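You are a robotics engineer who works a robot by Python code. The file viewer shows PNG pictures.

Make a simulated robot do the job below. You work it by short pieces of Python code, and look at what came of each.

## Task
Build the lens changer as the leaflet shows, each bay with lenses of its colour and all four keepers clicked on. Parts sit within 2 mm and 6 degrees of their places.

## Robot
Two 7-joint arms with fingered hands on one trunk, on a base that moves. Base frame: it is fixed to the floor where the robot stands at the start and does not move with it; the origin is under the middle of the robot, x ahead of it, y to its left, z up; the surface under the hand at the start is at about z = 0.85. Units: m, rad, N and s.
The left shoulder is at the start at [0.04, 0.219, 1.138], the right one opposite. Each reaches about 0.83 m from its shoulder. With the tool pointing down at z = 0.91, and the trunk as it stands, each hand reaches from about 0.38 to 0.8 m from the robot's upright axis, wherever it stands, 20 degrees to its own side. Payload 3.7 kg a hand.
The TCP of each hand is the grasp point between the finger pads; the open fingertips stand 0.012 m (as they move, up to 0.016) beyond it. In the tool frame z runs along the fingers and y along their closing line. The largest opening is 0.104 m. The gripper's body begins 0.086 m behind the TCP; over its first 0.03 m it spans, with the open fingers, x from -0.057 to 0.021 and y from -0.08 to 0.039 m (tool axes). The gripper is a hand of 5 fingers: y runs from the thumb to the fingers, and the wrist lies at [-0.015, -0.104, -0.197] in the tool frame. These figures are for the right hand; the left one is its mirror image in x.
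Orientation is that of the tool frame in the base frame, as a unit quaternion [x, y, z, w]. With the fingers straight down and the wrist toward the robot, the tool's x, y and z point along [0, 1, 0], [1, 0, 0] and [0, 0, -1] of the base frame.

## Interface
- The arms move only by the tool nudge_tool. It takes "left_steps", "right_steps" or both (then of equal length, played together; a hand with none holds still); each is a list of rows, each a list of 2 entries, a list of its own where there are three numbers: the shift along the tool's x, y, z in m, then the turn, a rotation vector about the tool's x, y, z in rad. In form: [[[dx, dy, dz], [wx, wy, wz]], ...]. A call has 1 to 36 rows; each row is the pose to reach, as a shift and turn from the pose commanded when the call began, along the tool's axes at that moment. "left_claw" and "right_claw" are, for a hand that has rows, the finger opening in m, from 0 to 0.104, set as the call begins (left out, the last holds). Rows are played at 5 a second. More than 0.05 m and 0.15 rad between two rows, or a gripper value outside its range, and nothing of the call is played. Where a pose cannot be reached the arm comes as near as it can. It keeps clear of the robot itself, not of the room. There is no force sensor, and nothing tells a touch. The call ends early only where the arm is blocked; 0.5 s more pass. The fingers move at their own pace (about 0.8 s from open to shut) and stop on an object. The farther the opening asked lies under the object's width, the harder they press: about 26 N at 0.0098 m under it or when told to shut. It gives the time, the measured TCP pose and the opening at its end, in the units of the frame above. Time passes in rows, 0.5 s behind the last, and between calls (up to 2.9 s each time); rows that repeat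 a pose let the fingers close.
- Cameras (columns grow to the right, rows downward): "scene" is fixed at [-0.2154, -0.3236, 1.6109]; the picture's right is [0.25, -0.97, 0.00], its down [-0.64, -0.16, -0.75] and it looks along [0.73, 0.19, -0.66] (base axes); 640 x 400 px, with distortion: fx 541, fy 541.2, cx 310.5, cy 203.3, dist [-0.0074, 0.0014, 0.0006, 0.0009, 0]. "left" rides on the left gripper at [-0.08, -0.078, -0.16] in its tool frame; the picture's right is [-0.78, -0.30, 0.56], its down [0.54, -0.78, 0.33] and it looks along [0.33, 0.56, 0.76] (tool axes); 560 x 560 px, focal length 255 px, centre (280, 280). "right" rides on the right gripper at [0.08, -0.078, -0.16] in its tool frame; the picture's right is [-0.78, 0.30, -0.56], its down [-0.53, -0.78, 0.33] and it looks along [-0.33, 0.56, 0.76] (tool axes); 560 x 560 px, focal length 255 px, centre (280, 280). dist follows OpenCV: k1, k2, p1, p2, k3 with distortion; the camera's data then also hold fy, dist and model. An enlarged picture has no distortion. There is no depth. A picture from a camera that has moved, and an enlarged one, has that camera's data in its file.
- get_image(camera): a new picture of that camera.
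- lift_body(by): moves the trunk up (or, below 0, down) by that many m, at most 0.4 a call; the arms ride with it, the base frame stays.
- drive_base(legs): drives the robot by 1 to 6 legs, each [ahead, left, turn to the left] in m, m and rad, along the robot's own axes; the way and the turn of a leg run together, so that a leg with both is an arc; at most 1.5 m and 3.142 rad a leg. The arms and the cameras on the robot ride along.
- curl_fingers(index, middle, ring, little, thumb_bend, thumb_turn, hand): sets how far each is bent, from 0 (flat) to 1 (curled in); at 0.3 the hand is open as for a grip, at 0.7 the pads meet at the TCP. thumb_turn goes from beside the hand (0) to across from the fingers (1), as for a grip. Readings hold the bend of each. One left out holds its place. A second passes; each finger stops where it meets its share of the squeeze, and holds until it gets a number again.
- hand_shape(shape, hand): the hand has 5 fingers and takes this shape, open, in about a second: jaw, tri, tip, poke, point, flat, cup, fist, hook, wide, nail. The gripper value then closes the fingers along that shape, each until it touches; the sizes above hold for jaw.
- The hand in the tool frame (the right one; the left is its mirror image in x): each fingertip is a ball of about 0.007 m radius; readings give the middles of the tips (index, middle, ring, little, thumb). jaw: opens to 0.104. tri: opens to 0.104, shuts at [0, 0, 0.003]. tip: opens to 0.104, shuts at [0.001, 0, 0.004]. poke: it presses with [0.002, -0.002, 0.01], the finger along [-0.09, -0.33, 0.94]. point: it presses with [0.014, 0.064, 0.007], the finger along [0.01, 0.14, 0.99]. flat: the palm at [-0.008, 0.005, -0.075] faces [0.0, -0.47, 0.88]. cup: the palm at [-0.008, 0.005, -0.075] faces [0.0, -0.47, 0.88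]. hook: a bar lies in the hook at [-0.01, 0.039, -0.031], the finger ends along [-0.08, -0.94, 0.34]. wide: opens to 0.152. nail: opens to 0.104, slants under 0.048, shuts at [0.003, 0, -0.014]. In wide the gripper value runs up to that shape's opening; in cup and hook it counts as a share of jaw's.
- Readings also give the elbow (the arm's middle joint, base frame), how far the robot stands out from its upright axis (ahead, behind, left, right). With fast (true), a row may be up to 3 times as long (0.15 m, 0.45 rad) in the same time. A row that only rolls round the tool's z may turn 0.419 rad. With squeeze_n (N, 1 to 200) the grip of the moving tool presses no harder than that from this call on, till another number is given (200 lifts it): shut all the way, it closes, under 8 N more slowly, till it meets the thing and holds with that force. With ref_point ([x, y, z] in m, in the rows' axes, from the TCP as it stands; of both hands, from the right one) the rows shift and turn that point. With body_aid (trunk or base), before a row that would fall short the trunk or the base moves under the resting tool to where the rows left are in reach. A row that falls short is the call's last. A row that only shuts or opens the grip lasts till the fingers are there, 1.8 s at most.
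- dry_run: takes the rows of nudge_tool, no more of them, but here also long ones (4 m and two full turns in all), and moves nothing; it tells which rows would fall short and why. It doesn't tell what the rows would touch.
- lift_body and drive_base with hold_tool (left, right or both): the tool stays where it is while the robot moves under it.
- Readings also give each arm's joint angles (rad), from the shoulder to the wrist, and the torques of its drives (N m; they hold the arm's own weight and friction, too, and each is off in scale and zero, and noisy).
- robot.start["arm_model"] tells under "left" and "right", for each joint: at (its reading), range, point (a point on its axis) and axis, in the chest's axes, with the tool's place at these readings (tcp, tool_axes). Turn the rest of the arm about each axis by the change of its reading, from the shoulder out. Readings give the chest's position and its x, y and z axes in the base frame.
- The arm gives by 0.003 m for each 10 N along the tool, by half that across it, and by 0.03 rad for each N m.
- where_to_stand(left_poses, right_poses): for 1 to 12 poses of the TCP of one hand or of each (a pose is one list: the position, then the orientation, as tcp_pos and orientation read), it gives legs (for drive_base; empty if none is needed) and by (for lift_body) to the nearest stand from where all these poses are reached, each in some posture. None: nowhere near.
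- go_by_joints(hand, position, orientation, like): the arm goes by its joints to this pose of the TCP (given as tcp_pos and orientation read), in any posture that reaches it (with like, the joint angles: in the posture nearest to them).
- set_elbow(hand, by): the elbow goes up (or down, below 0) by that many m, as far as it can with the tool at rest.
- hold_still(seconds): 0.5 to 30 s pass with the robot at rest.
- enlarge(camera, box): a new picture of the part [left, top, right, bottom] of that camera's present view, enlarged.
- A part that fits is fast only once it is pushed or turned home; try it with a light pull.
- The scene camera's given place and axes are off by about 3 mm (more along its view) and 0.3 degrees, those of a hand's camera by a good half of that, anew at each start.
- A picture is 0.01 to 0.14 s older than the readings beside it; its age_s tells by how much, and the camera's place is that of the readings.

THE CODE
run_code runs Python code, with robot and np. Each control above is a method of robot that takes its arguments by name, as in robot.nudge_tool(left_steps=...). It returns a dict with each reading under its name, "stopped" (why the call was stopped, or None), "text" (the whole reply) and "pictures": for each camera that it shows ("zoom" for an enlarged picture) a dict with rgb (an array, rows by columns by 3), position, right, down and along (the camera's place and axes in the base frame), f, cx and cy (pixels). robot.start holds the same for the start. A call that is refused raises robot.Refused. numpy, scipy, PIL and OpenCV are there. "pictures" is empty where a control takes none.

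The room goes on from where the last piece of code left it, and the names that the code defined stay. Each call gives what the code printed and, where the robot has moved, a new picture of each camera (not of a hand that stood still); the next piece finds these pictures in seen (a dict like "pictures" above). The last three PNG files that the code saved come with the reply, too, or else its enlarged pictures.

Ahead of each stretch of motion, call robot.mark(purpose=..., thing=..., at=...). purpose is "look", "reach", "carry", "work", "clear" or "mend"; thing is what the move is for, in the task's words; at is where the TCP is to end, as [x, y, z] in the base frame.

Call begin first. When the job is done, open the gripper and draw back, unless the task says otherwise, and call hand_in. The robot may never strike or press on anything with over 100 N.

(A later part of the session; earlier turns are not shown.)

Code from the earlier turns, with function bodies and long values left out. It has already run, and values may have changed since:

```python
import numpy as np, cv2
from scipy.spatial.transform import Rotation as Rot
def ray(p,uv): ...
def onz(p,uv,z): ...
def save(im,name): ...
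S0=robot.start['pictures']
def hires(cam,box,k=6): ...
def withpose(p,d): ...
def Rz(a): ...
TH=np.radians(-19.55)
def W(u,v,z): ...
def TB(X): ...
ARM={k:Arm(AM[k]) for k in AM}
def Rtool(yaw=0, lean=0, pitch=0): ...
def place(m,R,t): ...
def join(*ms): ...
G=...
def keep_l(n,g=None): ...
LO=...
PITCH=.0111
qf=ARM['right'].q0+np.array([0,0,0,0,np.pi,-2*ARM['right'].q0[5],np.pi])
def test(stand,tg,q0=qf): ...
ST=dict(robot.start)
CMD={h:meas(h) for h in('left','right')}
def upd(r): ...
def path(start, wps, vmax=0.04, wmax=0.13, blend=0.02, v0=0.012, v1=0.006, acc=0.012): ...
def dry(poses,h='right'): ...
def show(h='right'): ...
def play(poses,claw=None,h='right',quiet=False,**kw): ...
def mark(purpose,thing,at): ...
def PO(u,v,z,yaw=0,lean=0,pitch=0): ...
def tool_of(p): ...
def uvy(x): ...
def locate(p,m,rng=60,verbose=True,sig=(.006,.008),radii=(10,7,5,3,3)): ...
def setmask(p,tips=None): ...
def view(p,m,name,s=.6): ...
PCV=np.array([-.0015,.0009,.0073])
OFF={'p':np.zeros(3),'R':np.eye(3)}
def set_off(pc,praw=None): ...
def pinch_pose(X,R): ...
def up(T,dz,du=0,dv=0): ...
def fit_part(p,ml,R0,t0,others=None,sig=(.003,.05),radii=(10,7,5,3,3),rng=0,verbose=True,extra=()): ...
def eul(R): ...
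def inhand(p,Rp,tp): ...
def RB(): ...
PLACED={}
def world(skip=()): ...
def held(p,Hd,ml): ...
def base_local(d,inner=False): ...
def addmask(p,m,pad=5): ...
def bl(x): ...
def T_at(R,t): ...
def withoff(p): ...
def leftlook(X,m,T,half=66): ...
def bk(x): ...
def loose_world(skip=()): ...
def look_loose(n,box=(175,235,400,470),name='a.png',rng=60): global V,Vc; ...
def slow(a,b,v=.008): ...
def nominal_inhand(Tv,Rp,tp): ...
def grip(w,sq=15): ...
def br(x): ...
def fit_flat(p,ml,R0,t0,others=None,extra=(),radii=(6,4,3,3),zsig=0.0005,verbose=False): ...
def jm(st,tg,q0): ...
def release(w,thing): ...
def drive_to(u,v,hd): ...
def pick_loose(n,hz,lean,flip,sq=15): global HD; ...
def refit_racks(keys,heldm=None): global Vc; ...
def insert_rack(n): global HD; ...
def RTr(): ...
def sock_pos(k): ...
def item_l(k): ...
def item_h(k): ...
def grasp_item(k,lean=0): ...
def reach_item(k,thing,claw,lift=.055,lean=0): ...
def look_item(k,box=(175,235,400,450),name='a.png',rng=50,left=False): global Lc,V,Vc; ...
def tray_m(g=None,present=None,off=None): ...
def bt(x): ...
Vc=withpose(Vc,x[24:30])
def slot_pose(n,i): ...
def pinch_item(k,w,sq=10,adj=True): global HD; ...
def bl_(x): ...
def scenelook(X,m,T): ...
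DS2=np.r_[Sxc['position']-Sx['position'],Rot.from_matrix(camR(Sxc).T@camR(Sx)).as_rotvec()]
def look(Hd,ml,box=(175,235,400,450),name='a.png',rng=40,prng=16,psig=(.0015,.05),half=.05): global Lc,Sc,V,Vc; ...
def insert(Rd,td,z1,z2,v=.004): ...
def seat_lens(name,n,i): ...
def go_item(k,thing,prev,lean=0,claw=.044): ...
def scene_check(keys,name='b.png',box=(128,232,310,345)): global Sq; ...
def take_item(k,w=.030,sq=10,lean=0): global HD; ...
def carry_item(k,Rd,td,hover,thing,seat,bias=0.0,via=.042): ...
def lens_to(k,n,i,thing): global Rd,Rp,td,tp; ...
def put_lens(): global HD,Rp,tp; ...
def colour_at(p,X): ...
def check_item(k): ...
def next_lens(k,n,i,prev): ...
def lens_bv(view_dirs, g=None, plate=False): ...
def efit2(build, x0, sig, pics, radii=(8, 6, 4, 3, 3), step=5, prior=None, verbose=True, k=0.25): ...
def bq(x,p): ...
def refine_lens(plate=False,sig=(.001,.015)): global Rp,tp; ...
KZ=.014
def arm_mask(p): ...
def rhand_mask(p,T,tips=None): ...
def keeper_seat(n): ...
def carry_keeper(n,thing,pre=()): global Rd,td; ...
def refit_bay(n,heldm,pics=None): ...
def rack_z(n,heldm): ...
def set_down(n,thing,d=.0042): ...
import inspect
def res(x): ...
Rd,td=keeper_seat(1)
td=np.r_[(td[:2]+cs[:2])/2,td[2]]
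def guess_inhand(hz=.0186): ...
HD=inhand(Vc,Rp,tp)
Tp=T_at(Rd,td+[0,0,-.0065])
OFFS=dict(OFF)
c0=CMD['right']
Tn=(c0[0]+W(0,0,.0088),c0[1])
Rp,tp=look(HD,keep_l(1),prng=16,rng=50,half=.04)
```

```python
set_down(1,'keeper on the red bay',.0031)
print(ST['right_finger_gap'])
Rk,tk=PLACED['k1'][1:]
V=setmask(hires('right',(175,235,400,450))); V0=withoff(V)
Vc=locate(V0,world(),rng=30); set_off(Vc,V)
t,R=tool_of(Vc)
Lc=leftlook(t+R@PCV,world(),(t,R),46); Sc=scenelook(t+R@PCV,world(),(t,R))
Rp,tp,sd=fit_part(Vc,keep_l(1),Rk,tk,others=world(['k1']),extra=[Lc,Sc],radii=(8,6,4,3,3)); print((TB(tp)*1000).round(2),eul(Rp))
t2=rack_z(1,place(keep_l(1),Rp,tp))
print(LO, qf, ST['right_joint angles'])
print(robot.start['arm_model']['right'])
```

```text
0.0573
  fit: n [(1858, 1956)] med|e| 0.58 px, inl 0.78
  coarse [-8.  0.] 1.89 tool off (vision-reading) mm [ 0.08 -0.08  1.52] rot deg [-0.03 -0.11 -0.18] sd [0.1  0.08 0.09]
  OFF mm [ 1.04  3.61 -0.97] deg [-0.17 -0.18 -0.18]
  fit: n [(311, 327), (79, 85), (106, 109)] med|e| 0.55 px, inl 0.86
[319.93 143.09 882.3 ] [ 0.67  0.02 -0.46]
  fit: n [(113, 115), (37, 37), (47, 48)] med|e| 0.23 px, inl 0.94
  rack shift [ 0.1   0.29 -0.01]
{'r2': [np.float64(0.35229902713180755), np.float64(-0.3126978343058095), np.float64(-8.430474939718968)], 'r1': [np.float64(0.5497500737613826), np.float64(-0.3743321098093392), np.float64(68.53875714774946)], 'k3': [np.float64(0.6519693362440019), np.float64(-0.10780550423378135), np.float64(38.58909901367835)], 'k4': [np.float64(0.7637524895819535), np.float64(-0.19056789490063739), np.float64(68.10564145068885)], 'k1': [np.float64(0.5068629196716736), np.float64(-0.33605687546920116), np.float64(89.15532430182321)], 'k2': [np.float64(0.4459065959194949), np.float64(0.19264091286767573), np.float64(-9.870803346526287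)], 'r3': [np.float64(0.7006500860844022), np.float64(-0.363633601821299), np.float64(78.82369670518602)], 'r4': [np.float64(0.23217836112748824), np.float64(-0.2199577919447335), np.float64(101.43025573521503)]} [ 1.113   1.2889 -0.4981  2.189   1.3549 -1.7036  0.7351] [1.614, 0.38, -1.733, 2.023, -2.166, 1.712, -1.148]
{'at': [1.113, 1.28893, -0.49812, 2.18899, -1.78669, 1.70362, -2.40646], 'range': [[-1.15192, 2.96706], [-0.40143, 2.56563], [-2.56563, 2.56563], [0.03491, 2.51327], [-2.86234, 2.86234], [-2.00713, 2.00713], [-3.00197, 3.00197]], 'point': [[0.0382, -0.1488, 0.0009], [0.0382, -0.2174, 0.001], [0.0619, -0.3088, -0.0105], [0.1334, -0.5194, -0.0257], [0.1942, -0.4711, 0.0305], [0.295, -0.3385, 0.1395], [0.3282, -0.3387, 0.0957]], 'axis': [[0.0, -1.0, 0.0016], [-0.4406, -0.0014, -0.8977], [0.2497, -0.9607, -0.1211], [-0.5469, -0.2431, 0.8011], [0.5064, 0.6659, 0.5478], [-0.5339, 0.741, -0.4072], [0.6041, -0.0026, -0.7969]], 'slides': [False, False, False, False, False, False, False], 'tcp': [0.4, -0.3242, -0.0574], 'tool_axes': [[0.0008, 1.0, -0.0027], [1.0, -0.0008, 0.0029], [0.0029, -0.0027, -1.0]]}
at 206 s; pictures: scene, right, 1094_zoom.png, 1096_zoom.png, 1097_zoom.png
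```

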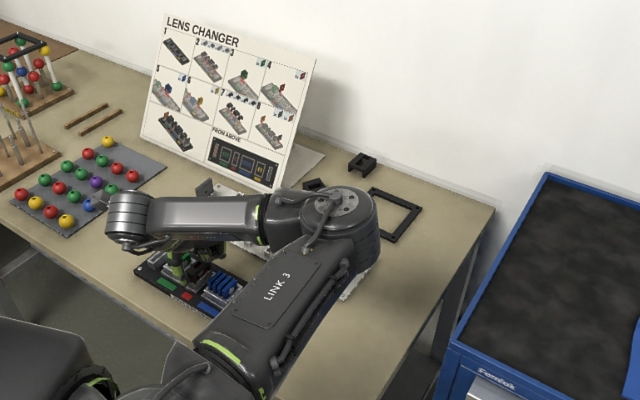

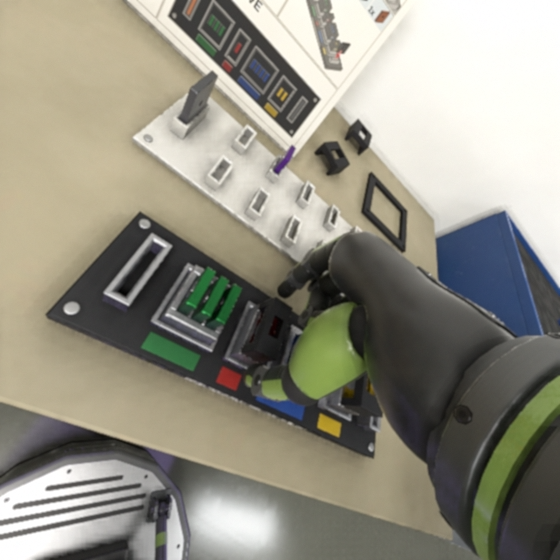

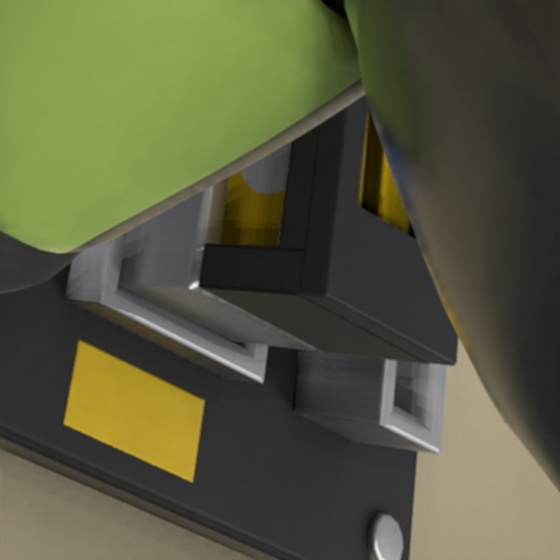

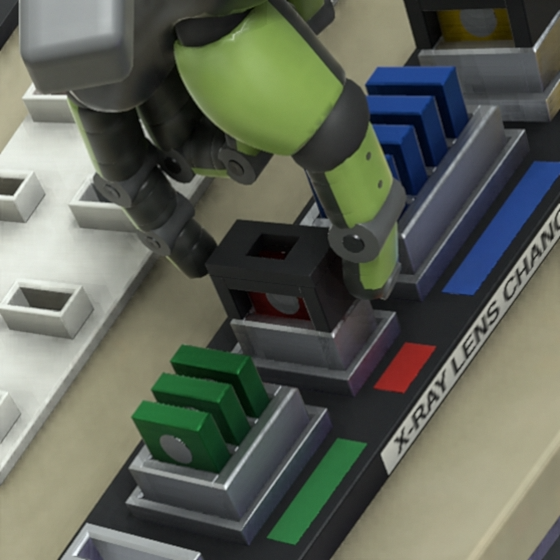

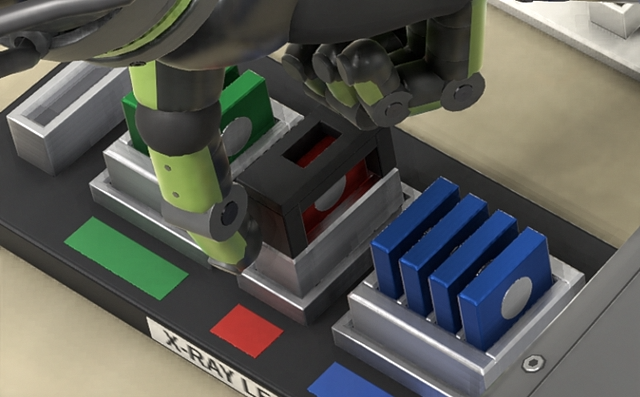

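```python
PLACED['k1']=(keep_l(1),Rp,tp); PLACED['r1']=(PLACED['r1'][0],PLACED['r1'][1],t2)
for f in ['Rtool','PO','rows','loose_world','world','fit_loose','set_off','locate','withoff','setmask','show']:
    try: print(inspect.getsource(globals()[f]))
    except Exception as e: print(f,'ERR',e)
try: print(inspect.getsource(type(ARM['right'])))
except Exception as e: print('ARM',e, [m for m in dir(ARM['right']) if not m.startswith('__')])
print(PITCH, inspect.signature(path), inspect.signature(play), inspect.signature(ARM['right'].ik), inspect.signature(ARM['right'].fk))
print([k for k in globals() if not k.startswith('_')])
```

```text
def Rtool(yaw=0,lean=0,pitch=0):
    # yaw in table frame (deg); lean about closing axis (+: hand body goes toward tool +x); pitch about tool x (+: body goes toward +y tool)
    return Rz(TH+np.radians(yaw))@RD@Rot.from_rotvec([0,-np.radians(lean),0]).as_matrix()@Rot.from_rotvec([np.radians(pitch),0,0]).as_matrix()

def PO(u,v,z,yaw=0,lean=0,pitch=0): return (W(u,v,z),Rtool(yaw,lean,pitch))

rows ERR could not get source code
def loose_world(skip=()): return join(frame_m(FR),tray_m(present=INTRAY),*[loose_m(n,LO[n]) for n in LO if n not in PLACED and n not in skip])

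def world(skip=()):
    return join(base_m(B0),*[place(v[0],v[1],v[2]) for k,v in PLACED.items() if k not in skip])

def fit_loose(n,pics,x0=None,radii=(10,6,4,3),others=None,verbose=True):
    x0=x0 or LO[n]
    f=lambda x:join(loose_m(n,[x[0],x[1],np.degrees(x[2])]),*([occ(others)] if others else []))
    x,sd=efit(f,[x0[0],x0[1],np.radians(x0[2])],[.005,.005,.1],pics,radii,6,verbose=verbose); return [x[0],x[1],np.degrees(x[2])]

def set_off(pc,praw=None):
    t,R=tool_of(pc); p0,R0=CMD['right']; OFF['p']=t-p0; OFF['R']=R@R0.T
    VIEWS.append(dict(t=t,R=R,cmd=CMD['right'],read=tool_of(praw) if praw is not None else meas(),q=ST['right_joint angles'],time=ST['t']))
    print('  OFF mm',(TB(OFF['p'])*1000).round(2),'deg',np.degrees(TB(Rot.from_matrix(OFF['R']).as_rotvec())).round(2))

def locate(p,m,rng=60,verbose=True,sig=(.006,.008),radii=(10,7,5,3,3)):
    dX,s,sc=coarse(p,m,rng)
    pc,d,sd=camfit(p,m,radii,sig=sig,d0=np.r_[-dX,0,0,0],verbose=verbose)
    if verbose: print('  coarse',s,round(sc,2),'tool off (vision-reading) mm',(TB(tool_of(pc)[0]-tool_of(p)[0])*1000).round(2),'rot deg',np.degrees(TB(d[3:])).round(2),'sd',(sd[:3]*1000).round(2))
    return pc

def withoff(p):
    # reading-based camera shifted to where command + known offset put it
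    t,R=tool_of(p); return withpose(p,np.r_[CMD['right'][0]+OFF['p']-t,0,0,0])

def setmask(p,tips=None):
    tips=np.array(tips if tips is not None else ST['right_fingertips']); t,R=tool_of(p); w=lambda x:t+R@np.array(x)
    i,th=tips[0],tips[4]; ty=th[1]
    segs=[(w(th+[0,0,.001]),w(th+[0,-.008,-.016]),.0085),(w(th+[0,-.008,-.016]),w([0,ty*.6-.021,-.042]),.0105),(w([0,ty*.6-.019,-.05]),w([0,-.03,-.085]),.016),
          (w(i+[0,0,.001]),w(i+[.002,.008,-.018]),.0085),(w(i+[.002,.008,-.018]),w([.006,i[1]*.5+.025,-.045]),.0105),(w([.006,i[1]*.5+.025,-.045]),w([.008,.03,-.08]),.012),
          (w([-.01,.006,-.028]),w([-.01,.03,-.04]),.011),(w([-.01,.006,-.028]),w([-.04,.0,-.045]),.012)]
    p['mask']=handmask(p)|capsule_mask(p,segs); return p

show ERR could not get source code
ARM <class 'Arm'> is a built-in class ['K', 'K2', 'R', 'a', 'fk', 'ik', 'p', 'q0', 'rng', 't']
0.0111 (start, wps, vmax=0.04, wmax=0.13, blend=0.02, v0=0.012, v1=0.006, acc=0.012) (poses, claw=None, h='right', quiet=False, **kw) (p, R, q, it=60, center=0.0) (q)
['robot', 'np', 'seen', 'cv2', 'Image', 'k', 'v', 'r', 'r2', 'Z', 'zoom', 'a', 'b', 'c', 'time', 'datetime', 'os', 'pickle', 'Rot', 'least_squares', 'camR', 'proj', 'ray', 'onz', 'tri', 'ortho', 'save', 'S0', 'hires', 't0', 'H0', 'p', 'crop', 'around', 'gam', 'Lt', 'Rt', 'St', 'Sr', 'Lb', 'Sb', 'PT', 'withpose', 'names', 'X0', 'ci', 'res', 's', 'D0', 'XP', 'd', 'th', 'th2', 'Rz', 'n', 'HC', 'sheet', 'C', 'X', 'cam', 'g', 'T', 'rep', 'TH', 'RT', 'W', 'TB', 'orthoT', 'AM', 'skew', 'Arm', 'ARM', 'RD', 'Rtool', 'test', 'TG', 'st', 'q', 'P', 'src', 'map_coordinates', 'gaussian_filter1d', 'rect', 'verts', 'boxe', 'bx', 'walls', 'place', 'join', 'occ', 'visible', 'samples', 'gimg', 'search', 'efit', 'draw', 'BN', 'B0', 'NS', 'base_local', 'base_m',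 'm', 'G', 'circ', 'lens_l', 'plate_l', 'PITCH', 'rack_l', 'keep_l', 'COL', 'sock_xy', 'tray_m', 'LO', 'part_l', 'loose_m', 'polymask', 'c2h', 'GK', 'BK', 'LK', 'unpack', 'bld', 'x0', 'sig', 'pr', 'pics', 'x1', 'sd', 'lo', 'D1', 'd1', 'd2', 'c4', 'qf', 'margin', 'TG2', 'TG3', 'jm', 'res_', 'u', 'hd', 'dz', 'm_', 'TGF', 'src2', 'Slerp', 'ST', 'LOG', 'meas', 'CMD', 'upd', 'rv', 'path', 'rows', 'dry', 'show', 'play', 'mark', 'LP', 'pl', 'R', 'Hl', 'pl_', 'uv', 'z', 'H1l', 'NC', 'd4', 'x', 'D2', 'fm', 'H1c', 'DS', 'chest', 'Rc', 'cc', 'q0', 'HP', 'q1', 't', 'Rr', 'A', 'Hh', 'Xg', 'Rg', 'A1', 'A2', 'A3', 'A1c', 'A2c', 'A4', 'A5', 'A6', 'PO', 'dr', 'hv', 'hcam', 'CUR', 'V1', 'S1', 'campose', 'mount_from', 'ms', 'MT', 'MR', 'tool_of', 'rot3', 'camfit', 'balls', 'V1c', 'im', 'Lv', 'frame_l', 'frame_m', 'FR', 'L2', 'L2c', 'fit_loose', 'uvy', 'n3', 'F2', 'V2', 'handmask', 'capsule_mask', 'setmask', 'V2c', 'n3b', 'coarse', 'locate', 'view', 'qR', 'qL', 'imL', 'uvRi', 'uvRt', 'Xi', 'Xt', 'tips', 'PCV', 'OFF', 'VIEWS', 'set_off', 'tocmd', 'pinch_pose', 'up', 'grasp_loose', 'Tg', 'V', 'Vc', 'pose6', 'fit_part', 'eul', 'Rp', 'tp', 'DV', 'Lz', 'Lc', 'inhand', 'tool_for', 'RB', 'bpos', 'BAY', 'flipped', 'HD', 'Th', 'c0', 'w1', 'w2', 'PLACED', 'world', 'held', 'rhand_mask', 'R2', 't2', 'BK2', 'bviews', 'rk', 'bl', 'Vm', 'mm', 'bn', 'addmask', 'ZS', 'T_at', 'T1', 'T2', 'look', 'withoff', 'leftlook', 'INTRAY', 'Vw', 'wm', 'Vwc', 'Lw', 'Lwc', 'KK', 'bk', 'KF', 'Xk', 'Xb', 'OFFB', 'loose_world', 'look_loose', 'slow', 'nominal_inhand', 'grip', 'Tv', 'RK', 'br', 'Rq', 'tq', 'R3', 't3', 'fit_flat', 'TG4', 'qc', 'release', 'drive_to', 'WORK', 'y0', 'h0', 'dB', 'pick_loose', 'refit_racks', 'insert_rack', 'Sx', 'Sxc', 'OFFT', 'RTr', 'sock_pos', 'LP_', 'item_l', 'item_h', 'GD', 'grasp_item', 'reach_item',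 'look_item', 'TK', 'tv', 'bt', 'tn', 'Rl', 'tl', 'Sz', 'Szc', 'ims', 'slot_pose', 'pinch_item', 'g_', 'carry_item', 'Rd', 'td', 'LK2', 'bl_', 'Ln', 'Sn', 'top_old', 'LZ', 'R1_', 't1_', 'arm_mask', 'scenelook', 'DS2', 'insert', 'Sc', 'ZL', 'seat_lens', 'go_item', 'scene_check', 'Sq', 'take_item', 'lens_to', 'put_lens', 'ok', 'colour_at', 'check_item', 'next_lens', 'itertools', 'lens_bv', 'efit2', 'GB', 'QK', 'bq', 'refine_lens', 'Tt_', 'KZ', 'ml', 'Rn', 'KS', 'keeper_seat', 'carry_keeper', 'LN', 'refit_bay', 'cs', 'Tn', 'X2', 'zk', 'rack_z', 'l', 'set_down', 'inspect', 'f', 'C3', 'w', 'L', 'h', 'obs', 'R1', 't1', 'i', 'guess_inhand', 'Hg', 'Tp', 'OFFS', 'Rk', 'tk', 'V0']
at 206 s; pictures: none, as the robot has not moved
```

```python
qn=np.array(ST['right_joint angles'])
def gl(n,lean,flip=0,pitch=0,hz=KZ):
    x=LO[n]; yaw=x[2]-np.degrees(TH)+flip
    return pinch_pose(np.array([x[0],x[1],G['zt']+hz]),Rtool(yaw,lean,pitch))
def seatT(n,lean,pitch=0,hz=KZ,flip=0):
    R,t=keeper_seat(n); return pinch_pose(t+[0,0,hz],Rtool(flip,lean,pitch))
TGK={'k3':gl('k3',-8),'k4':gl('k4',22),'p3':seatT(3,-8),'p4':seatT(4,22)}
for n in ('k3','k4'): print(n,uvy(LO[n]))
for br,q0 in (('normal',qn),('flip',qf)):
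  for st in [(-.115,.04,0,0),(-.06,.04,0,0),(0,.04,0,0),(0,.04,10,0),(0,.04,20,0),(0,0,20,0),(0,.1,10,0),(0,.0,30,0),(0,.04,20,-.06),(0,.04,20,.06)]:
    o=test(st,TGK,q0); print(br,st)
    for n,(q,e,P) in o.items(): print('     ',n,q.round(2),round(e*1000,1))
print(ARM['right'].fk(qn))
```

```text
k3 [650.5 116.6  58.1]
k4 [783.5  76.   87.7]
normal (-0.115, 0.04, 0, 0)
      k3 [ 1.41  0.15 -1.2   0.15 -1.35  1.07 -2.97] 304.8
      k4 [ 1.37  0.31 -1.25  0.36 -1.27  1.04 -2.89] 561.3
      p3 [ 1.79  0.26 -1.94  1.95 -2.12  1.41 -0.95] 0.0
      p4 [ 1.94  0.18 -2.11  1.94 -1.83  1.61 -1.2 ] 0.0
normal (-0.06, 0.04, 0, 0)
      k3 [ 1.41  0.17 -1.14  0.18 -1.44  1.07 -2.97] 290.7
      k4 [ 1.43  0.18 -1.2   0.16 -1.3   1.03 -2.97] 541.0
      p3 [ 1.87  0.16 -1.98  2.07 -2.07  1.45 -0.75] 0.0
      p4 [ 2.    0.08 -2.11  2.06 -1.73  1.61 -1.02] 0.0
normal (0, 0.04, 0, 0)
      k3 [ 1.3   0.52 -1.28  1.01 -1.56  0.97 -2.97] 127.9
      k4 [ 1.45  0.13 -1.18  0.06 -1.32  1.03 -2.97] 542.5
      p3 [ 1.94  0.01 -1.98  2.16 -1.98  1.48 -0.54] 0.0
      p4 [ 2.04 -0.06 -2.07  2.15 -1.61  1.6  -0.83] 0.0
normal (0, 0.04, 10, 0)
      k3 [ 1.26  0.84 -1.3   1.27 -1.57  0.91 -2.97] 86.9
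      k4 [ 1.42  0.44 -1.09  0.17 -1.35  1.01 -2.97] 544.5
      p3 [ 1.97  0.13 -2.04  2.28 -1.95  1.51 -0.4 ] 0.0
      p4 [ 2.06  0.06 -2.13  2.27 -1.56  1.6  -0.7 ] 0.0
normal (0, 0.04, 20, 0)
      k3 [ 1.16  1.13 -1.24  1.46 -1.57  0.86 -2.97] 63.3
      k4 [ 1.24  0.82 -0.99  0.66 -1.49  1.01 -2.97] 457.2
      p3 [ 1.99  0.26 -2.1   2.39 -1.93  1.56 -0.27] 0.0
      p4 [ 2.06  0.19 -2.18  2.38 -1.53  1.62 -0.55] 0.0
normal (0, 0, 20, 0)
      k3 [ 1.26  1.04 -1.36  1.4  -1.59  0.84 -2.97] 43.3
      k4 [ 1.29  0.73 -1.04  0.59 -1.5   0.98 -2.97] 447.9
      p3 [ 1.98  0.19 -2.07  2.25 -1.9   1.54 -0.34] 0.0
      p4 [ 2.05  0.13 -2.15  2.24 -1.5   1.63 -0.64] 0.0
normal (0, 0.1, 10, 0)
      k3 [ 1.14  0.96 -1.14  1.34 -1.55  0.97 -2.97] 116.0
      k4 [ 1.39  0.55 -1.07  0.22 -1.33  1.07 -2.97] 563.8
      p3 [ 1.99  0.26 -2.09  2.48 -2.02  1.55 -0.33] 0.0
      p4 [ 2.08  0.18 -2.18  2.47 -1.63  1.61 -0.6 ] 0.0
normal (0, 0.0, 30, 0)
      k3 [ 1.11  1.33 -1.26  1.56 -1.58  0.78 -2.97] 29.0
      k4 [ 1.09  1.1  -0.97  0.95 -1.48  0.91 -2.97] 394.7
      p3 [ 1.99  0.33 -2.12  2.37 -1.88  1.6  -0.22] 0.0
      p4 [ 2.05  0.28 -2.2   2.36 -1.48  1.65 -0.5 ] 0.0
normal (0, 0.04, 20, -0.06)
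      k3 [ 1.27  1.15 -1.21  1.49 -1.56  1.   -2.97] 51.6
      k4 [ 1.35  0.88 -1.06  0.75 -1.5   1.08 -2.97] 423.1
      p3 [ 2.16  0.32 -1.99  2.4  -1.73  1.55 -0.39] 0.0
      p4 [ 2.25  0.25 -2.08  2.4  -1.35  1.64 -0.69] 0.0
normal (0, 0.04, 20, 0.06)
      k3 [ 1.05  1.09 -1.25  1.39 -1.57  0.74 -2.97] 82.0
      k4 [ 1.23  0.67 -0.91  0.28 -1.43  0.97 -2.97] 548.4
      p3 [ 1.8   0.22 -2.19  2.34 -2.12  1.6  -0.2 ] 0.0
      p4 [ 1.85  0.16 -2.26  2.32 -1.71  1.65 -0.47] 0.0
flip (-0.115, 0.04, 0, 0)
      k3 [ 1.41  0.1  -0.8   0.06  1.37 -1.09 -0.87] 51.5
      k4 [ 1.38  0.14 -0.82  0.06  1.43 -0.99 -1.68] 137.1
      p3 [ 1.58  0.32 -1.72  1.95  0.89 -1.59  2.06] 0.0
      p4 [ 1.88  0.21 -2.05  1.94  1.27 -1.67  1.92] 0.0
flip (-0.06, 0.04, 0, 0)
      k3 [ 1.32  0.2  -0.79  0.36  1.31 -1.13 -0.68] 0.0
      k4 [ 1.38  0.16 -0.82  0.1   1.46 -0.98 -1.65] 72.0
      p3 [ 1.66  0.23 -1.79  2.07  0.96 -1.65  2.27] 0.0
      p4 [ 1.95  0.1  -2.07  2.06  1.38 -1.66  2.11] 0.0
flip (0, 0.04, 0, 0)
      k3 [ 1.15  0.47 -0.96  1.03  1.34 -1.12 -0.26] 0.0
      k4 [ 1.3   0.25 -0.79  0.36  1.36 -1.03 -1.47] 18.4
      p3 [ 1.73  0.08 -1.84  2.16  1.05 -1.69  2.49] 0.0
      p4 [ 2.01 -0.04 -2.05  2.15  1.52 -1.64  2.31] 0.0
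flip (0, 0.04, 10, 0)
      k3 [ 1.04  0.76 -0.89  1.28  1.35 -1.1  -0.14] 0.0
      k4 [ 1.17  0.56 -0.72  0.66  1.34 -1.07 -1.32] 0.0
      p3 [ 1.76  0.22 -1.88  2.28  1.09 -1.73  2.64] 0.0
      p4 [ 2.04  0.07 -2.12  2.27  1.57 -1.63  2.45] 0.0
flip (0, 0.04, 20, 0)
      k3 [ 0.85  1.04 -0.76  1.46  1.39 -1.05 -0.06] 0.0
      k4 [ 0.96  0.88 -0.64  0.97  1.4  -1.05 -1.17] 0.0
      p3 [ 1.78  0.35 -1.92  2.39  1.13 -1.79  2.78] 0.0
      p4 [ 2.06  0.2  -2.17  2.38  1.61 -1.63  2.59] 0.0
flip (0, 0, 20, 0)
      k3 [ 0.93  0.94 -0.83  1.4   1.33 -1.06 -0.01] 0.0
      k4 [ 1.03  0.79 -0.69  0.91  1.35 -1.03 -1.13] 0.0
      p3 [ 1.78  0.27 -1.91  2.25  1.15 -1.75  2.72] 0.0
      p4 [ 2.04  0.13 -2.15  2.24  1.64 -1.63  2.51] 0.0
flip (0, 0.1, 10, 0)
      k3 [ 0.95  0.9  -0.82  1.35  1.43 -1.11 -0.22] 0.0
      k4 [ 1.1   0.68 -0.67  0.75  1.4  -1.11 -1.37] 0.0
      p3 [ 1.74  0.36 -1.9   2.48  1.04 -1.79  2.69] 0.0
      p4 [ 2.05  0.2  -2.16  2.47  1.5  -1.65  2.54] 0.0
flip (0, 0.0, 30, 0)
      k3 [ 0.66  1.24 -0.66  1.56  1.42 -0.95  0.06] 0.0
      k4 [ 0.76  1.09 -0.54  1.12  1.44 -0.98 -1.05] 0.0
      p3 [ 1.79  0.43 -1.94  2.37  1.18 -1.8   2.85] 0.0
      p4 [ 2.05  0.27 -2.2   2.36  1.67 -1.64  2.64] 0.0
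flip (0, 0.04, 20, -0.06)
      k3 [ 1.01  1.08 -0.83  1.49  1.45 -1.14 -0.01] 0.0
      k4 [ 1.09  0.93 -0.71  1.01  1.42 -1.14 -1.1 ] 0.0
      p3 [ 2.07  0.35 -1.91  2.4   1.38 -1.65  2.73] 0.0
      p4 [ 2.28  0.24 -2.1   2.4   1.79 -1.61  2.44] 0.0
flip (0, 0.04, 20, 0.06)
      k3 [ 0.72  0.98 -0.72  1.39  1.35 -0.95 -0.13] 0.0
      k4 [ 0.87  0.81 -0.58  0.86  1.39 -0.97 -1.29] 0.0
      p3 [ 1.44  0.4  -1.88  2.34  0.83 -1.93  2.68] 0.0
      p4 [ 1.79  0.21 -2.21  2.32  1.4  -1.73  2.66] 0.0
(array([ 0.4392, -0.0529, -0.2315]), array([[ 0.3493,  0.9369, -0.0164],
       [ 0.9367, -0.3496, -0.0194],
       [-0.0239, -0.0086, -0.9997]]), array([[ 0.0382, -0.1488,  0.0009],
       [ 0.0382, -0.2174,  0.001 ],
       [ 0.1264, -0.2527,  0.005 ],
       [ 0.3399, -0.3167,  0.0113],
       [ 0.3533, -0.2229, -0.0032],
       [ 0.3393, -0.0266, -0.0332],
       [ 0.3696, -0.0391, -0.0773]]), array([[ 0.    , -1.    ,  0.0016],
       [ 0.0447, -0.0016, -0.999 ],
       [ 0.9278, -0.3708,  0.0421],
       [ 0.0157,  0.1516,  0.9883],
       [-0.0701,  0.9862, -0.1501],
       [-0.8346, -0.1404, -0.5326],
       [ 0.5507, -0.2258, -0.8036]]))
at 206 s; pictures: none, as the robot has not moved
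```

```python
S=withpose(S0['scene'],DS2)
def on_v(p,uv,v):
    d=TB(ray(p,uv)) if np.ndim(ray(p,uv))==1 else None
    o=TB(p['position']); return o+d*(v-o[1])/d[1]
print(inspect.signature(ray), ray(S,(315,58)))
Zs=hires('scene',[130,0,400,200]); save(Zs['rgb'],'a.png'); print(Zs['rgb'].shape)
```

```text
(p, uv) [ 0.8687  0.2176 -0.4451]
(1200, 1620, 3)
at 206 s; pictures: a.png
```

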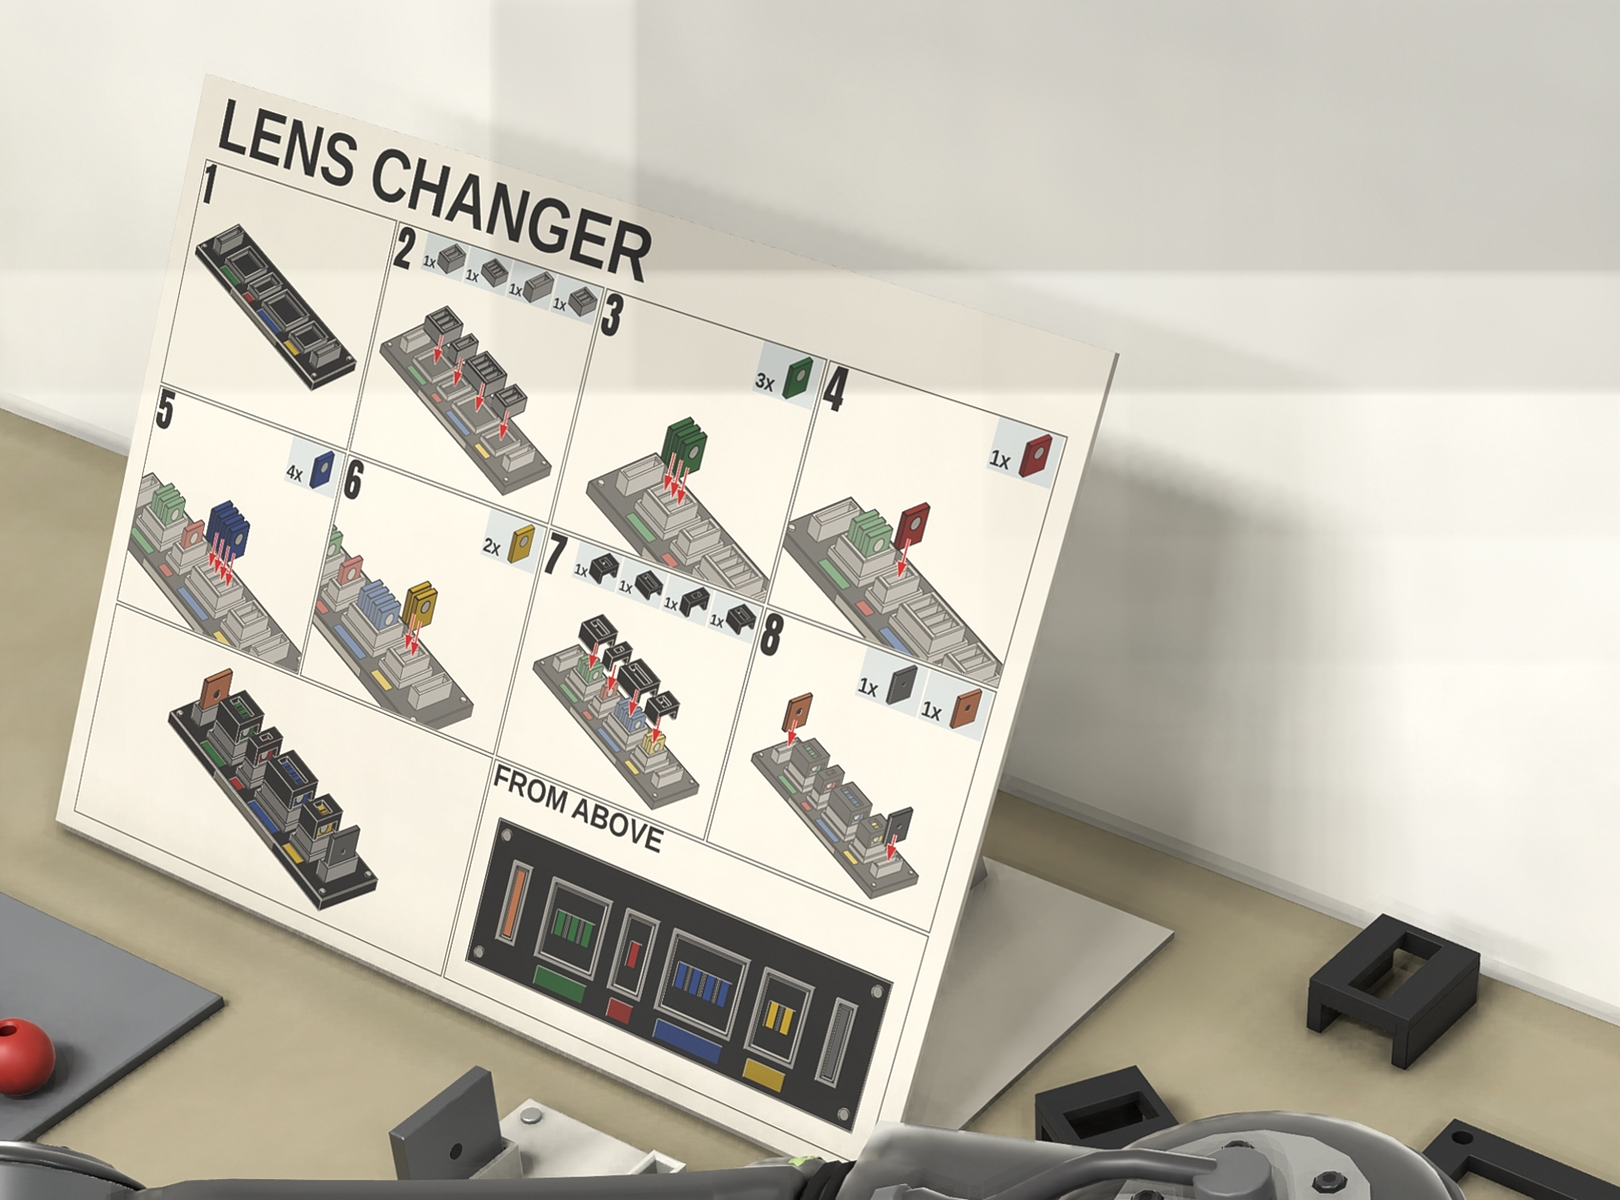

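```python
Zc=withpose(Zs,DS2)
bl=onz(Zc,(57,822),G['zt']+.003); print('bottom left',TB(bl))
print('foot back right',TB(onz(Zc,(1173,933),G['zt']+.003)), 'foot edge',TB(onz(Zc,(960,1125),G['zt']+.003)))
print('top right',on_v(Zc,(1115,353),.171),'edge',on_v(Zc,(903,1120),.171))
print('top left',on_v(Zc,(205,75),TB(bl)[1]))
def chestT(st):
    u,v,hd,dz=st; return W(u,v,1.1365+dz),Rz(np.radians(hd))
def fkw(st,q):
    c,Rc=chestT(st); p,R,P,_=ARM['right'].fk(q); return c+Rc@p,Rc@R,c+P@Rc.T
stW=(-.115,.04,0,0)
print(TB(fkw(stW,qn)[0]),TB(CMD['right'][0]))
for (A,Bp) in [((.30,.12,1.04,0,0),(.38,.02,1.04,50,0)),((.30,.12,1.04,0,0),(.30,.12,1.04,0,0)),((.30,.12,1.04,0,0),(.42,.0,1.04,58,-8))]:
    qa=test(stW,{'a':PO(*A)},qn)['a'][0]; qb,e,_=test(stW,{'b':PO(*Bp)},qf)['b']; print(qa.round(2),qb.round(2),e)
    pa,pb=fkw(stW,qa)[0],fkw(stW,qb)[0]
    for s in np.linspace(0,1,9):
        p,R,P=fkw(stW,qa+(qb-qa)*s); d=pb-pa; k=np.clip((p-pa)@d/max(d@d,1e-9),0,1)
        print('   ',TB(p).round(3),'off line',np.linalg.norm(p-pa-k*d).round(3),'wrist',TB(P[5]).round(3))
```

```text
bottom left [0.5878 0.5962 0.8491]
foot back right [0.7778 0.1717 0.8491] foot edge [0.6355 0.1727 0.8491]
top right [0.7347 0.171  1.1135] edge [0.5999 0.171  0.8768]
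top left [0.7381 0.5962 1.1114]
[0.3166 0.1371 0.905 ] [0.32   0.1395 0.9046]
[ 2.19  0.41 -1.85  2.09 -1.69  1.53 -1.17] [ 1.61  1.03 -1.27  2.04  1.44 -1.29  0.5 ] 9.302305605355624e-08
    [0.3  0.12 1.04] off line 0.0 wrist [0.196 0.105 1.237]
    [0.203 0.172 1.034] off line 0.11 wrist [0.212 0.091 1.243]
    [0.144 0.225 1.104] off line 0.198 wrist [0.229 0.075 1.247]
    [0.162 0.258 1.202] off line 0.254 wrist [0.247 0.057 1.249]
    [0.249 0.257 1.27 ] off line 0.273 wrist [0.265 0.035 1.249]
    [0.358 0.221 1.27 ] off line 0.258 wrist [0.283 0.012 1.248]
    [0.433 0.161 1.204] off line 0.209 wrist [ 0.299 -0.014  1.245]
    [0.439 0.09  1.112] off line 0.115 wrist [ 0.313 -0.041  1.241]
    [0.38 0.02 1.04] off line 0.0 wrist [ 0.324 -0.07   1.237]
[ 2.19  0.41 -1.85  2.09 -1.69  1.53 -1.17] [ 2.14  0.42 -1.81  2.09  1.43 -1.57  1.96] 3.1092672465075823e-07
    [0.3  0.12 1.04] off line 0.0 wrist [0.196 0.105 1.237]
    [0.2   0.181 1.027] off line 0.118 wrist [0.196 0.105 1.237]
    [0.131 0.241 1.072] off line 0.211 wrist [0.195 0.105 1.237]
    [0.124 0.291 1.137] off line 0.264 wrist [0.195 0.105 1.237]
    [0.17  0.319 1.178] off line 0.275 wrist [0.195 0.105 1.237]
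    [0.239 0.316 1.177] off line 0.247 wrist [0.195 0.105 1.237]
    [0.295 0.279 1.137] off line 0.186 wrist [0.196 0.105 1.237]
    [0.317 0.21  1.082] off line 0.101 wrist [0.196 0.105 1.237]
    [0.3  0.12 1.04] off line 0.0 wrist [0.196 0.105 1.237]
[ 2.19  0.41 -1.85  2.09 -1.69  1.53 -1.17] [ 1.46  1.03 -1.1   1.76  1.67 -1.29  0.1 ] 1.3527118048719616e-07
    [0.3  0.12 1.04] off line 0.0 wrist [0.196 0.105 1.237]
    [0.203 0.179 1.04 ] off line 0.113 wrist [0.22  0.095 1.247]
    [0.155 0.237 1.124] off line 0.205 wrist [0.247 0.08  1.254]
    [0.196 0.267 1.236] off line 0.267 wrist [0.275 0.059 1.258]
    [0.312 0.253 1.304] off line 0.296 wrist [0.305 0.034 1.258]
    [0.44  0.198 1.287] off line 0.291 wrist [0.333 0.004 1.255]
    [0.513 0.124 1.2  ] off line 0.222 wrist [ 0.36  -0.031  1.249]
    [0.5   0.056 1.099] off line 0.114 wrist [ 0.382 -0.069  1.242]
    [0.42 0.   1.04] off line 0.0 wrist [ 0.401 -0.111  1.233]
at 206 s; pictures: none, as the robot has not moved
```

```python
HS=[((.005,.036,.004),.008),((.007,.042,-.015),.0105),((.008,.048,-.04),.011),((.009,.040,-.062),.012),((.009,.027,-.085),.014),((.009,.015,-.11),.015),
    ((-.012,.030,-.05),.012),((-.045,.028,-.06),.012),((-.045,.026,-.09),.013),((-.045,0,-.045),.012),((-.01,.006,-.028),.011),((-.042,.01,-.115),.016),
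    ((0,-.037,.003),.008),((0,-.046,-.02),.011),((0,-.05,-.05),.014),((-.015,-.04,-.11),.04),((-.015,-.075,-.16),.045),((-.015,-.104,-.197),.05),((.08,-.078,-.16),.035)]
def d_leaf(X):
    x=TB(X); a=np.array([.586,G['zt']]); b=np.array([.737,1.115]); e=b-a; s=np.clip((x[[0,2]]-a)@e/(e@e),0,1)
    return np.hypot(np.linalg.norm(x[[0,2]]-a-s*e),max(.171-x[1],x[1]-.6,0))
def d_wall(X): return .833-TB(X)[0]
def d_cab(X):
    x=TB(X); return np.linalg.norm([max(.377-x[0],0),max(x[1]+.289,0),max(x[2]-.966,0)])
def clear(T):
    P=[(T[0]+T[1]@np.array(c),r) for c,r in HS]
    return [ (lambda a:(round(a.min()*1000),int(a.argmin())))(np.array([f(X)-r for X,r in P])) for f in (d_leaf,d_wall,d_cab)]
for ln in (0,-8,-14):
    Tg=gl('k3',ln); print('k3 lean',ln,clear(Tg),clear(up(Tg,.03)),clear(up(Tg,.045)),clear(up(Tg,.06)))
for ln in (10,15,22,28):
    Tg=gl('k4',ln); print('k4 lean',ln,clear(Tg),clear(up(Tg,.03)),clear(up(Tg,.06)),clear(up(Tg,.06,-.06,-.02)),clear(up(Tg,.06,-.12,-.02)),clear(up(Tg,.06,-.18,-.02)))
for st in [(0,.03,15,0),(-.01,.03,18,0),(0,.02,12,0)]:
    o=test(st,{'k3':gl('k3',-10),'k4':gl('k4',20),'k4h':up(gl('k4',20),.04),'p3':seatT(3,-10),'p3h':up(seatT(3,-10),.055),'p4':seatT(4,20),'p4h':up(seatT(4,20),.055)},qf); print(st)
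    for n,(q,e,P) in o.items():
        _,_,Pw=fkw(st,q); print('    ',n,q.round(2),round(e*1000,1),'elbow',TB(Pw[3]).round(3),'wrist',TB(Pw[5]).round(3))
```

```text
k3 lean 0 [(14, 4), (119, 7), (275, 17)] [(7, 3), (119, 7), (285, 17)] [(4, 3), (119, 7), (291, 17)] [(4, 2), (119, 7), (298, 17)]
k3 lean -8 [(24, 4), (108, 8), (259, 17)] [(15, 3), (108, 8), (270, 17)] [(11, 3), (108, 8), (276, 17)] [(9, 3), (108, 8), (282, 17)]
k3 lean -14 [(32, 4), (100, 8), (247, 17)] [(22, 3), (100, 8), (257, 17)] [(17, 3), (100, 8), (264, 17)] [(14, 2), (100, 8), (270, 17)]
k4 lean 10 [(100, 5), (4, 9), (229, 17)] [(90, 5), (4, 9), (241, 17)] [(81, 5), (4, 9), (255, 17)] [(70, 3), (64, 9), (238, 17)] [(56, 2), (124, 9), (238, 17)] [(73, 1), (184, 9), (238, 17)]
k4 lean 15 [(95, 5), (9, 9), (228, 17)] [(85, 5), (9, 9), (240, 17)] [(77, 5), (9, 9), (254, 17)] [(68, 3), (69, 9), (237, 17)] [(56, 2), (129, 9), (237, 17)] [(74, 1), (189, 9), (237, 17)]
k4 lean 22 [(89, 5), (17, 9), (227, 17)] [(80, 5), (17, 9), (238, 17)] [(73, 5), (17, 9), (252, 17)] [(66, 3), (77, 9), (235, 17)] [(57, 2), (137, 9), (235, 17)] [(74, 1), (197, 9), (235, 17)]
k4 lean 28 [(85, 5), (24, 9), (226, 17)] [(76, 5), (24, 9), (236, 17)] [(70, 5), (24, 9), (249, 17)] [(65, 3), (84, 9), (231, 17)] [(57, 2), (144, 9), (231, 17)] [(74, 1), (204, 9), (231, 17)]
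(0, 0.03, 15, 0)
     k3 [ 0.97  0.87 -0.83  1.33  1.38 -1.09 -0.11] 0.0 elbow [ 0.44  -0.214  1.026] wrist [0.636 0.001 1.059]
     k4 [ 1.11  0.68 -0.7   0.76  1.36 -1.09 -1.25] 0.0 elbow [ 0.456 -0.15   1.039] wrist [ 0.722 -0.027  1.057]
     k4h [ 1.18  0.71 -0.74  0.8   1.38 -1.15 -1.19] 0.0 elbow [ 0.461 -0.156  1.058] wrist [ 0.722 -0.027  1.097]
     p3 [ 1.73  0.29 -1.88  2.32  1.07 -1.78  2.7 ] 0.0 elbow [ 0.448 -0.013  1.182] wrist [0.215 0.143 1.095]
     p3h [ 2.    0.29 -1.87  2.33  1.3  -1.65  2.69] 0.0 elbow [ 0.429 -0.024  1.26 ] wrist [0.215 0.143 1.15 ]
     p4 [ 2.04  0.14 -2.13  2.32  1.57 -1.63  2.53] 0.0 elbow [0.406 0.013 1.272] wrist [0.214 0.145 1.093]
     p4h [ 2.24  0.18 -2.07  2.33  1.74 -1.6   2.41] 0.0 elbow [ 0.385 -0.015  1.325] wrist [0.214 0.145 1.148]
(-0.01, 0.03, 18, 0)
     k3 [ 0.92  0.93 -0.79  1.33  1.4  -1.08 -0.12] 0.0 elbow [ 0.437 -0.212  1.028] wrist [0.636 0.001 1.059]
     k4 [ 1.09  0.74 -0.66  0.75  1.37 -1.1  -1.27] 0.0 elbow [ 0.454 -0.146  1.04 ] wrist [ 0.722 -0.027  1.057]
     k4h [ 1.16  0.77 -0.71  0.79  1.39 -1.15 -1.21] 0.0 elbow [ 0.459 -0.151  1.058] wrist [ 0.722 -0.027  1.097]
     p3 [ 1.72  0.37 -1.88  2.35  1.05 -1.79  2.7 ] 0.0 elbow [ 0.449 -0.012  1.178] wrist [0.215 0.143 1.095]
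     p3h [ 1.99  0.36 -1.88  2.36  1.29 -1.67  2.68] 0.0 elbow [ 0.432 -0.024  1.256] wrist [0.215 0.143 1.15 ]
     p4 [ 2.04  0.21 -2.15  2.34  1.55 -1.65  2.53] 0.0 elbow [0.41  0.014 1.269] wrist [0.214 0.145 1.093]
     p4h [ 2.23  0.25 -2.1   2.36  1.72 -1.62  2.41] 0.0 elbow [ 0.389 -0.014  1.322] wrist [0.214 0.145 1.148]
(0, 0.02, 12, 0)
     k3 [ 1.03  0.76 -0.88  1.26  1.36 -1.1  -0.12] 0.0 elbow [ 0.436 -0.211  1.025] wrist [0.636 0.001 1.059]
     k4 [ 1.19  0.55 -0.71  0.62  1.33 -1.09 -1.3 ] 0.0 elbow [ 0.451 -0.14   1.048] wrist [ 0.722 -0.027  1.057]
     k4h [ 1.25  0.58 -0.76  0.67  1.35 -1.14 -1.24] 0.0 elbow [ 0.456 -0.147  1.065] wrist [ 0.722 -0.027  1.097]
     p3 [ 1.73  0.22 -1.86  2.25  1.06 -1.75  2.65] 0.0 elbow [ 0.438 -0.027  1.181] wrist [0.215 0.143 1.095]
     p3h [ 1.98  0.22 -1.85  2.26  1.28 -1.64  2.63] 0.0 elbow [ 0.42  -0.037  1.257] wrist [0.215 0.143 1.15 ]
     p4 [ 2.03  0.08 -2.11  2.24  1.57 -1.63  2.47] 0.0 elbow [ 0.397 -0.002  1.27 ] wrist [0.214 0.145 1.093]
     p4h [ 2.22  0.12 -2.05  2.26  1.72 -1.61  2.35] 0.0 elbow [ 0.376 -0.027  1.322] wrist [0.214 0.145 1.148]
at 206 s; pictures: none, as the robot has not moved
```

```python
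c0=CMD['right']; A=PO(.305,.12,1.04,0,0)
mark('clear','keeper on the red bay',A[0])
pl=path(c0,[up(c0,.04),A],blend=.02,v0=.006,v1=.01); dry(pl); play(pl)
Bp=PO(.392,-.06,1.04,43,-8)
qb,e,_=test(stW,{'b':Bp},qf)['b']; print(qb.round(2),e)
mark('reach','keeper for the green bay',gl('k3',-12)[0])
try:
    r=upd(robot.go_by_joints(hand='right',position=[float(x) for x in Bp[0]],orientation=[float(x) for x in Rot.from_matrix(Bp[1]).as_quat()],like=[float(x) for x in qb]))
    CMD['right']=Bp; print(r['stopped']); show(); print(r['text'][:400])
except robot.Refused as ex: print('refused',ex)
```

```text
6 rows; every row is in reach
right fingertips at the last pose, as now bent (base frame): [[0.362, -0.001, 1.036], [0.322, 0.004, 1.088], [0.314, -0.01, 1.097], [0.308, -0.02, 1.104], [0.293, 0.024, 1.037]]
t 208.8 right uvz [ 305.7533  120.3524 1041.4   ] err [0.7533 0.3524 1.4   ] rot err deg [ 0.03 -0.16 -0.24] gap 0.0573 q [ 1.97  0.45 -1.62  2.09 -1.8   1.75 -1.21]
[ 1.37  1.26 -1.01  2.    1.58 -1.29  0.38] 1.0474997738960442e-07
None
t 215.2 right uvz [ 391.912   -60.1207 1039.    ] err [-0.088  -0.1207 -1.    ] rot err deg [-0.04 -0.02 -0.13] gap 0.0573 q [ 1.35  1.27 -0.99  2.02  1.58 -1.28  0.39]
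t: 215.2
left_tcp_pos: [0.2058, 0.4485, 1.1087]
left_orientation: [0.924, 0.383, 0.0, 0.002]
left_finger_gap: 0.104
left_shape: jaw
left_bend: [0.3, 0.3, 0.3, 0.3, 0.3, 0.97]
left_fingertips: [[-0.0069, 0.058, 0.0038], [0.0109, 0.059, 0.004], [0.0286, 0.0599, 0.0003], [0.043, 0.0567, -0.0189], [0.0002, -0.0594, 0.0023]]
left_joint angles: [1.635, 1.742, -1.009, 2.054, 2.115, -1.513, -0.326]
left_j
at 215 s; pictures: scene, right
```

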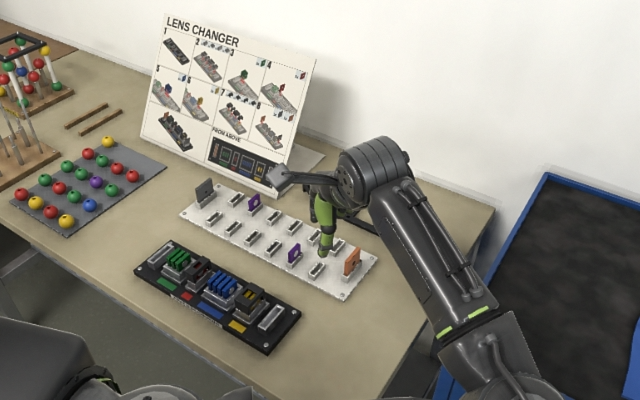

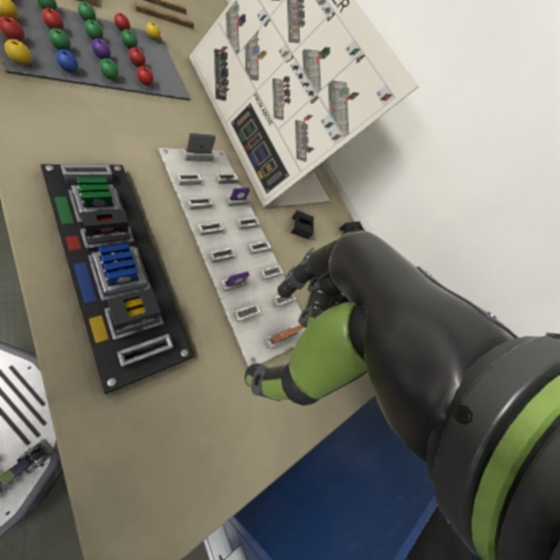

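```python
print(TB(np.array(ST['right_elbow'])),TB(np.array(ST['left_elbow'])))
mark('reach','keeper for the green bay',gl('k3',-12)[0])
r=drive_to(0,.03,15); print(r['stopped'],TB(np.array(ST['right_elbow'])),TB(np.array(ST['left_tcp_pos'])))
OFF['p']=np.zeros(3); 
V=setmask(hires('right',(100,150,400,450))); V0=withoff(V)
Vc=locate(V0,join(loose_world(),world()),rng=80); set_off(Vc,V)
view(Vc,join(loose_world(),world()),'a.png',.6)
```

```text
[ 0.203  -0.3975  1.1263] [-0.2899  0.5452  1.1467]
base [0.0042 0.0297] 15.01149423242757
t 217.0 right uvz [ 518.5419   65.6013 1038.6   ] err [-1.7511  1.0268 -1.4   ] rot err deg [-0.02  0.14 -0.1 ] gap 0.0573 q [ 1.35  1.27 -0.99  2.02  1.58 -1.28  0.39]
None [ 0.4209 -0.3115  1.1273] [0.0384 0.5079 1.1084]
  fit: n [(2299, 2338)] med|e| 0.24 px, inl 0.92
  coarse [8. 2.] 2.09 tool off (vision-reading) mm [-2.04  1.07 -1.61] rot deg [-0.05 -0.18 -0.21] sd [0.2  0.1  0.11]
  OFF mm [-2.04  1.07 -1.61] deg [-0.04  0.02 -0.23]
at 217 s; pictures: scene, right, left, a.png
```

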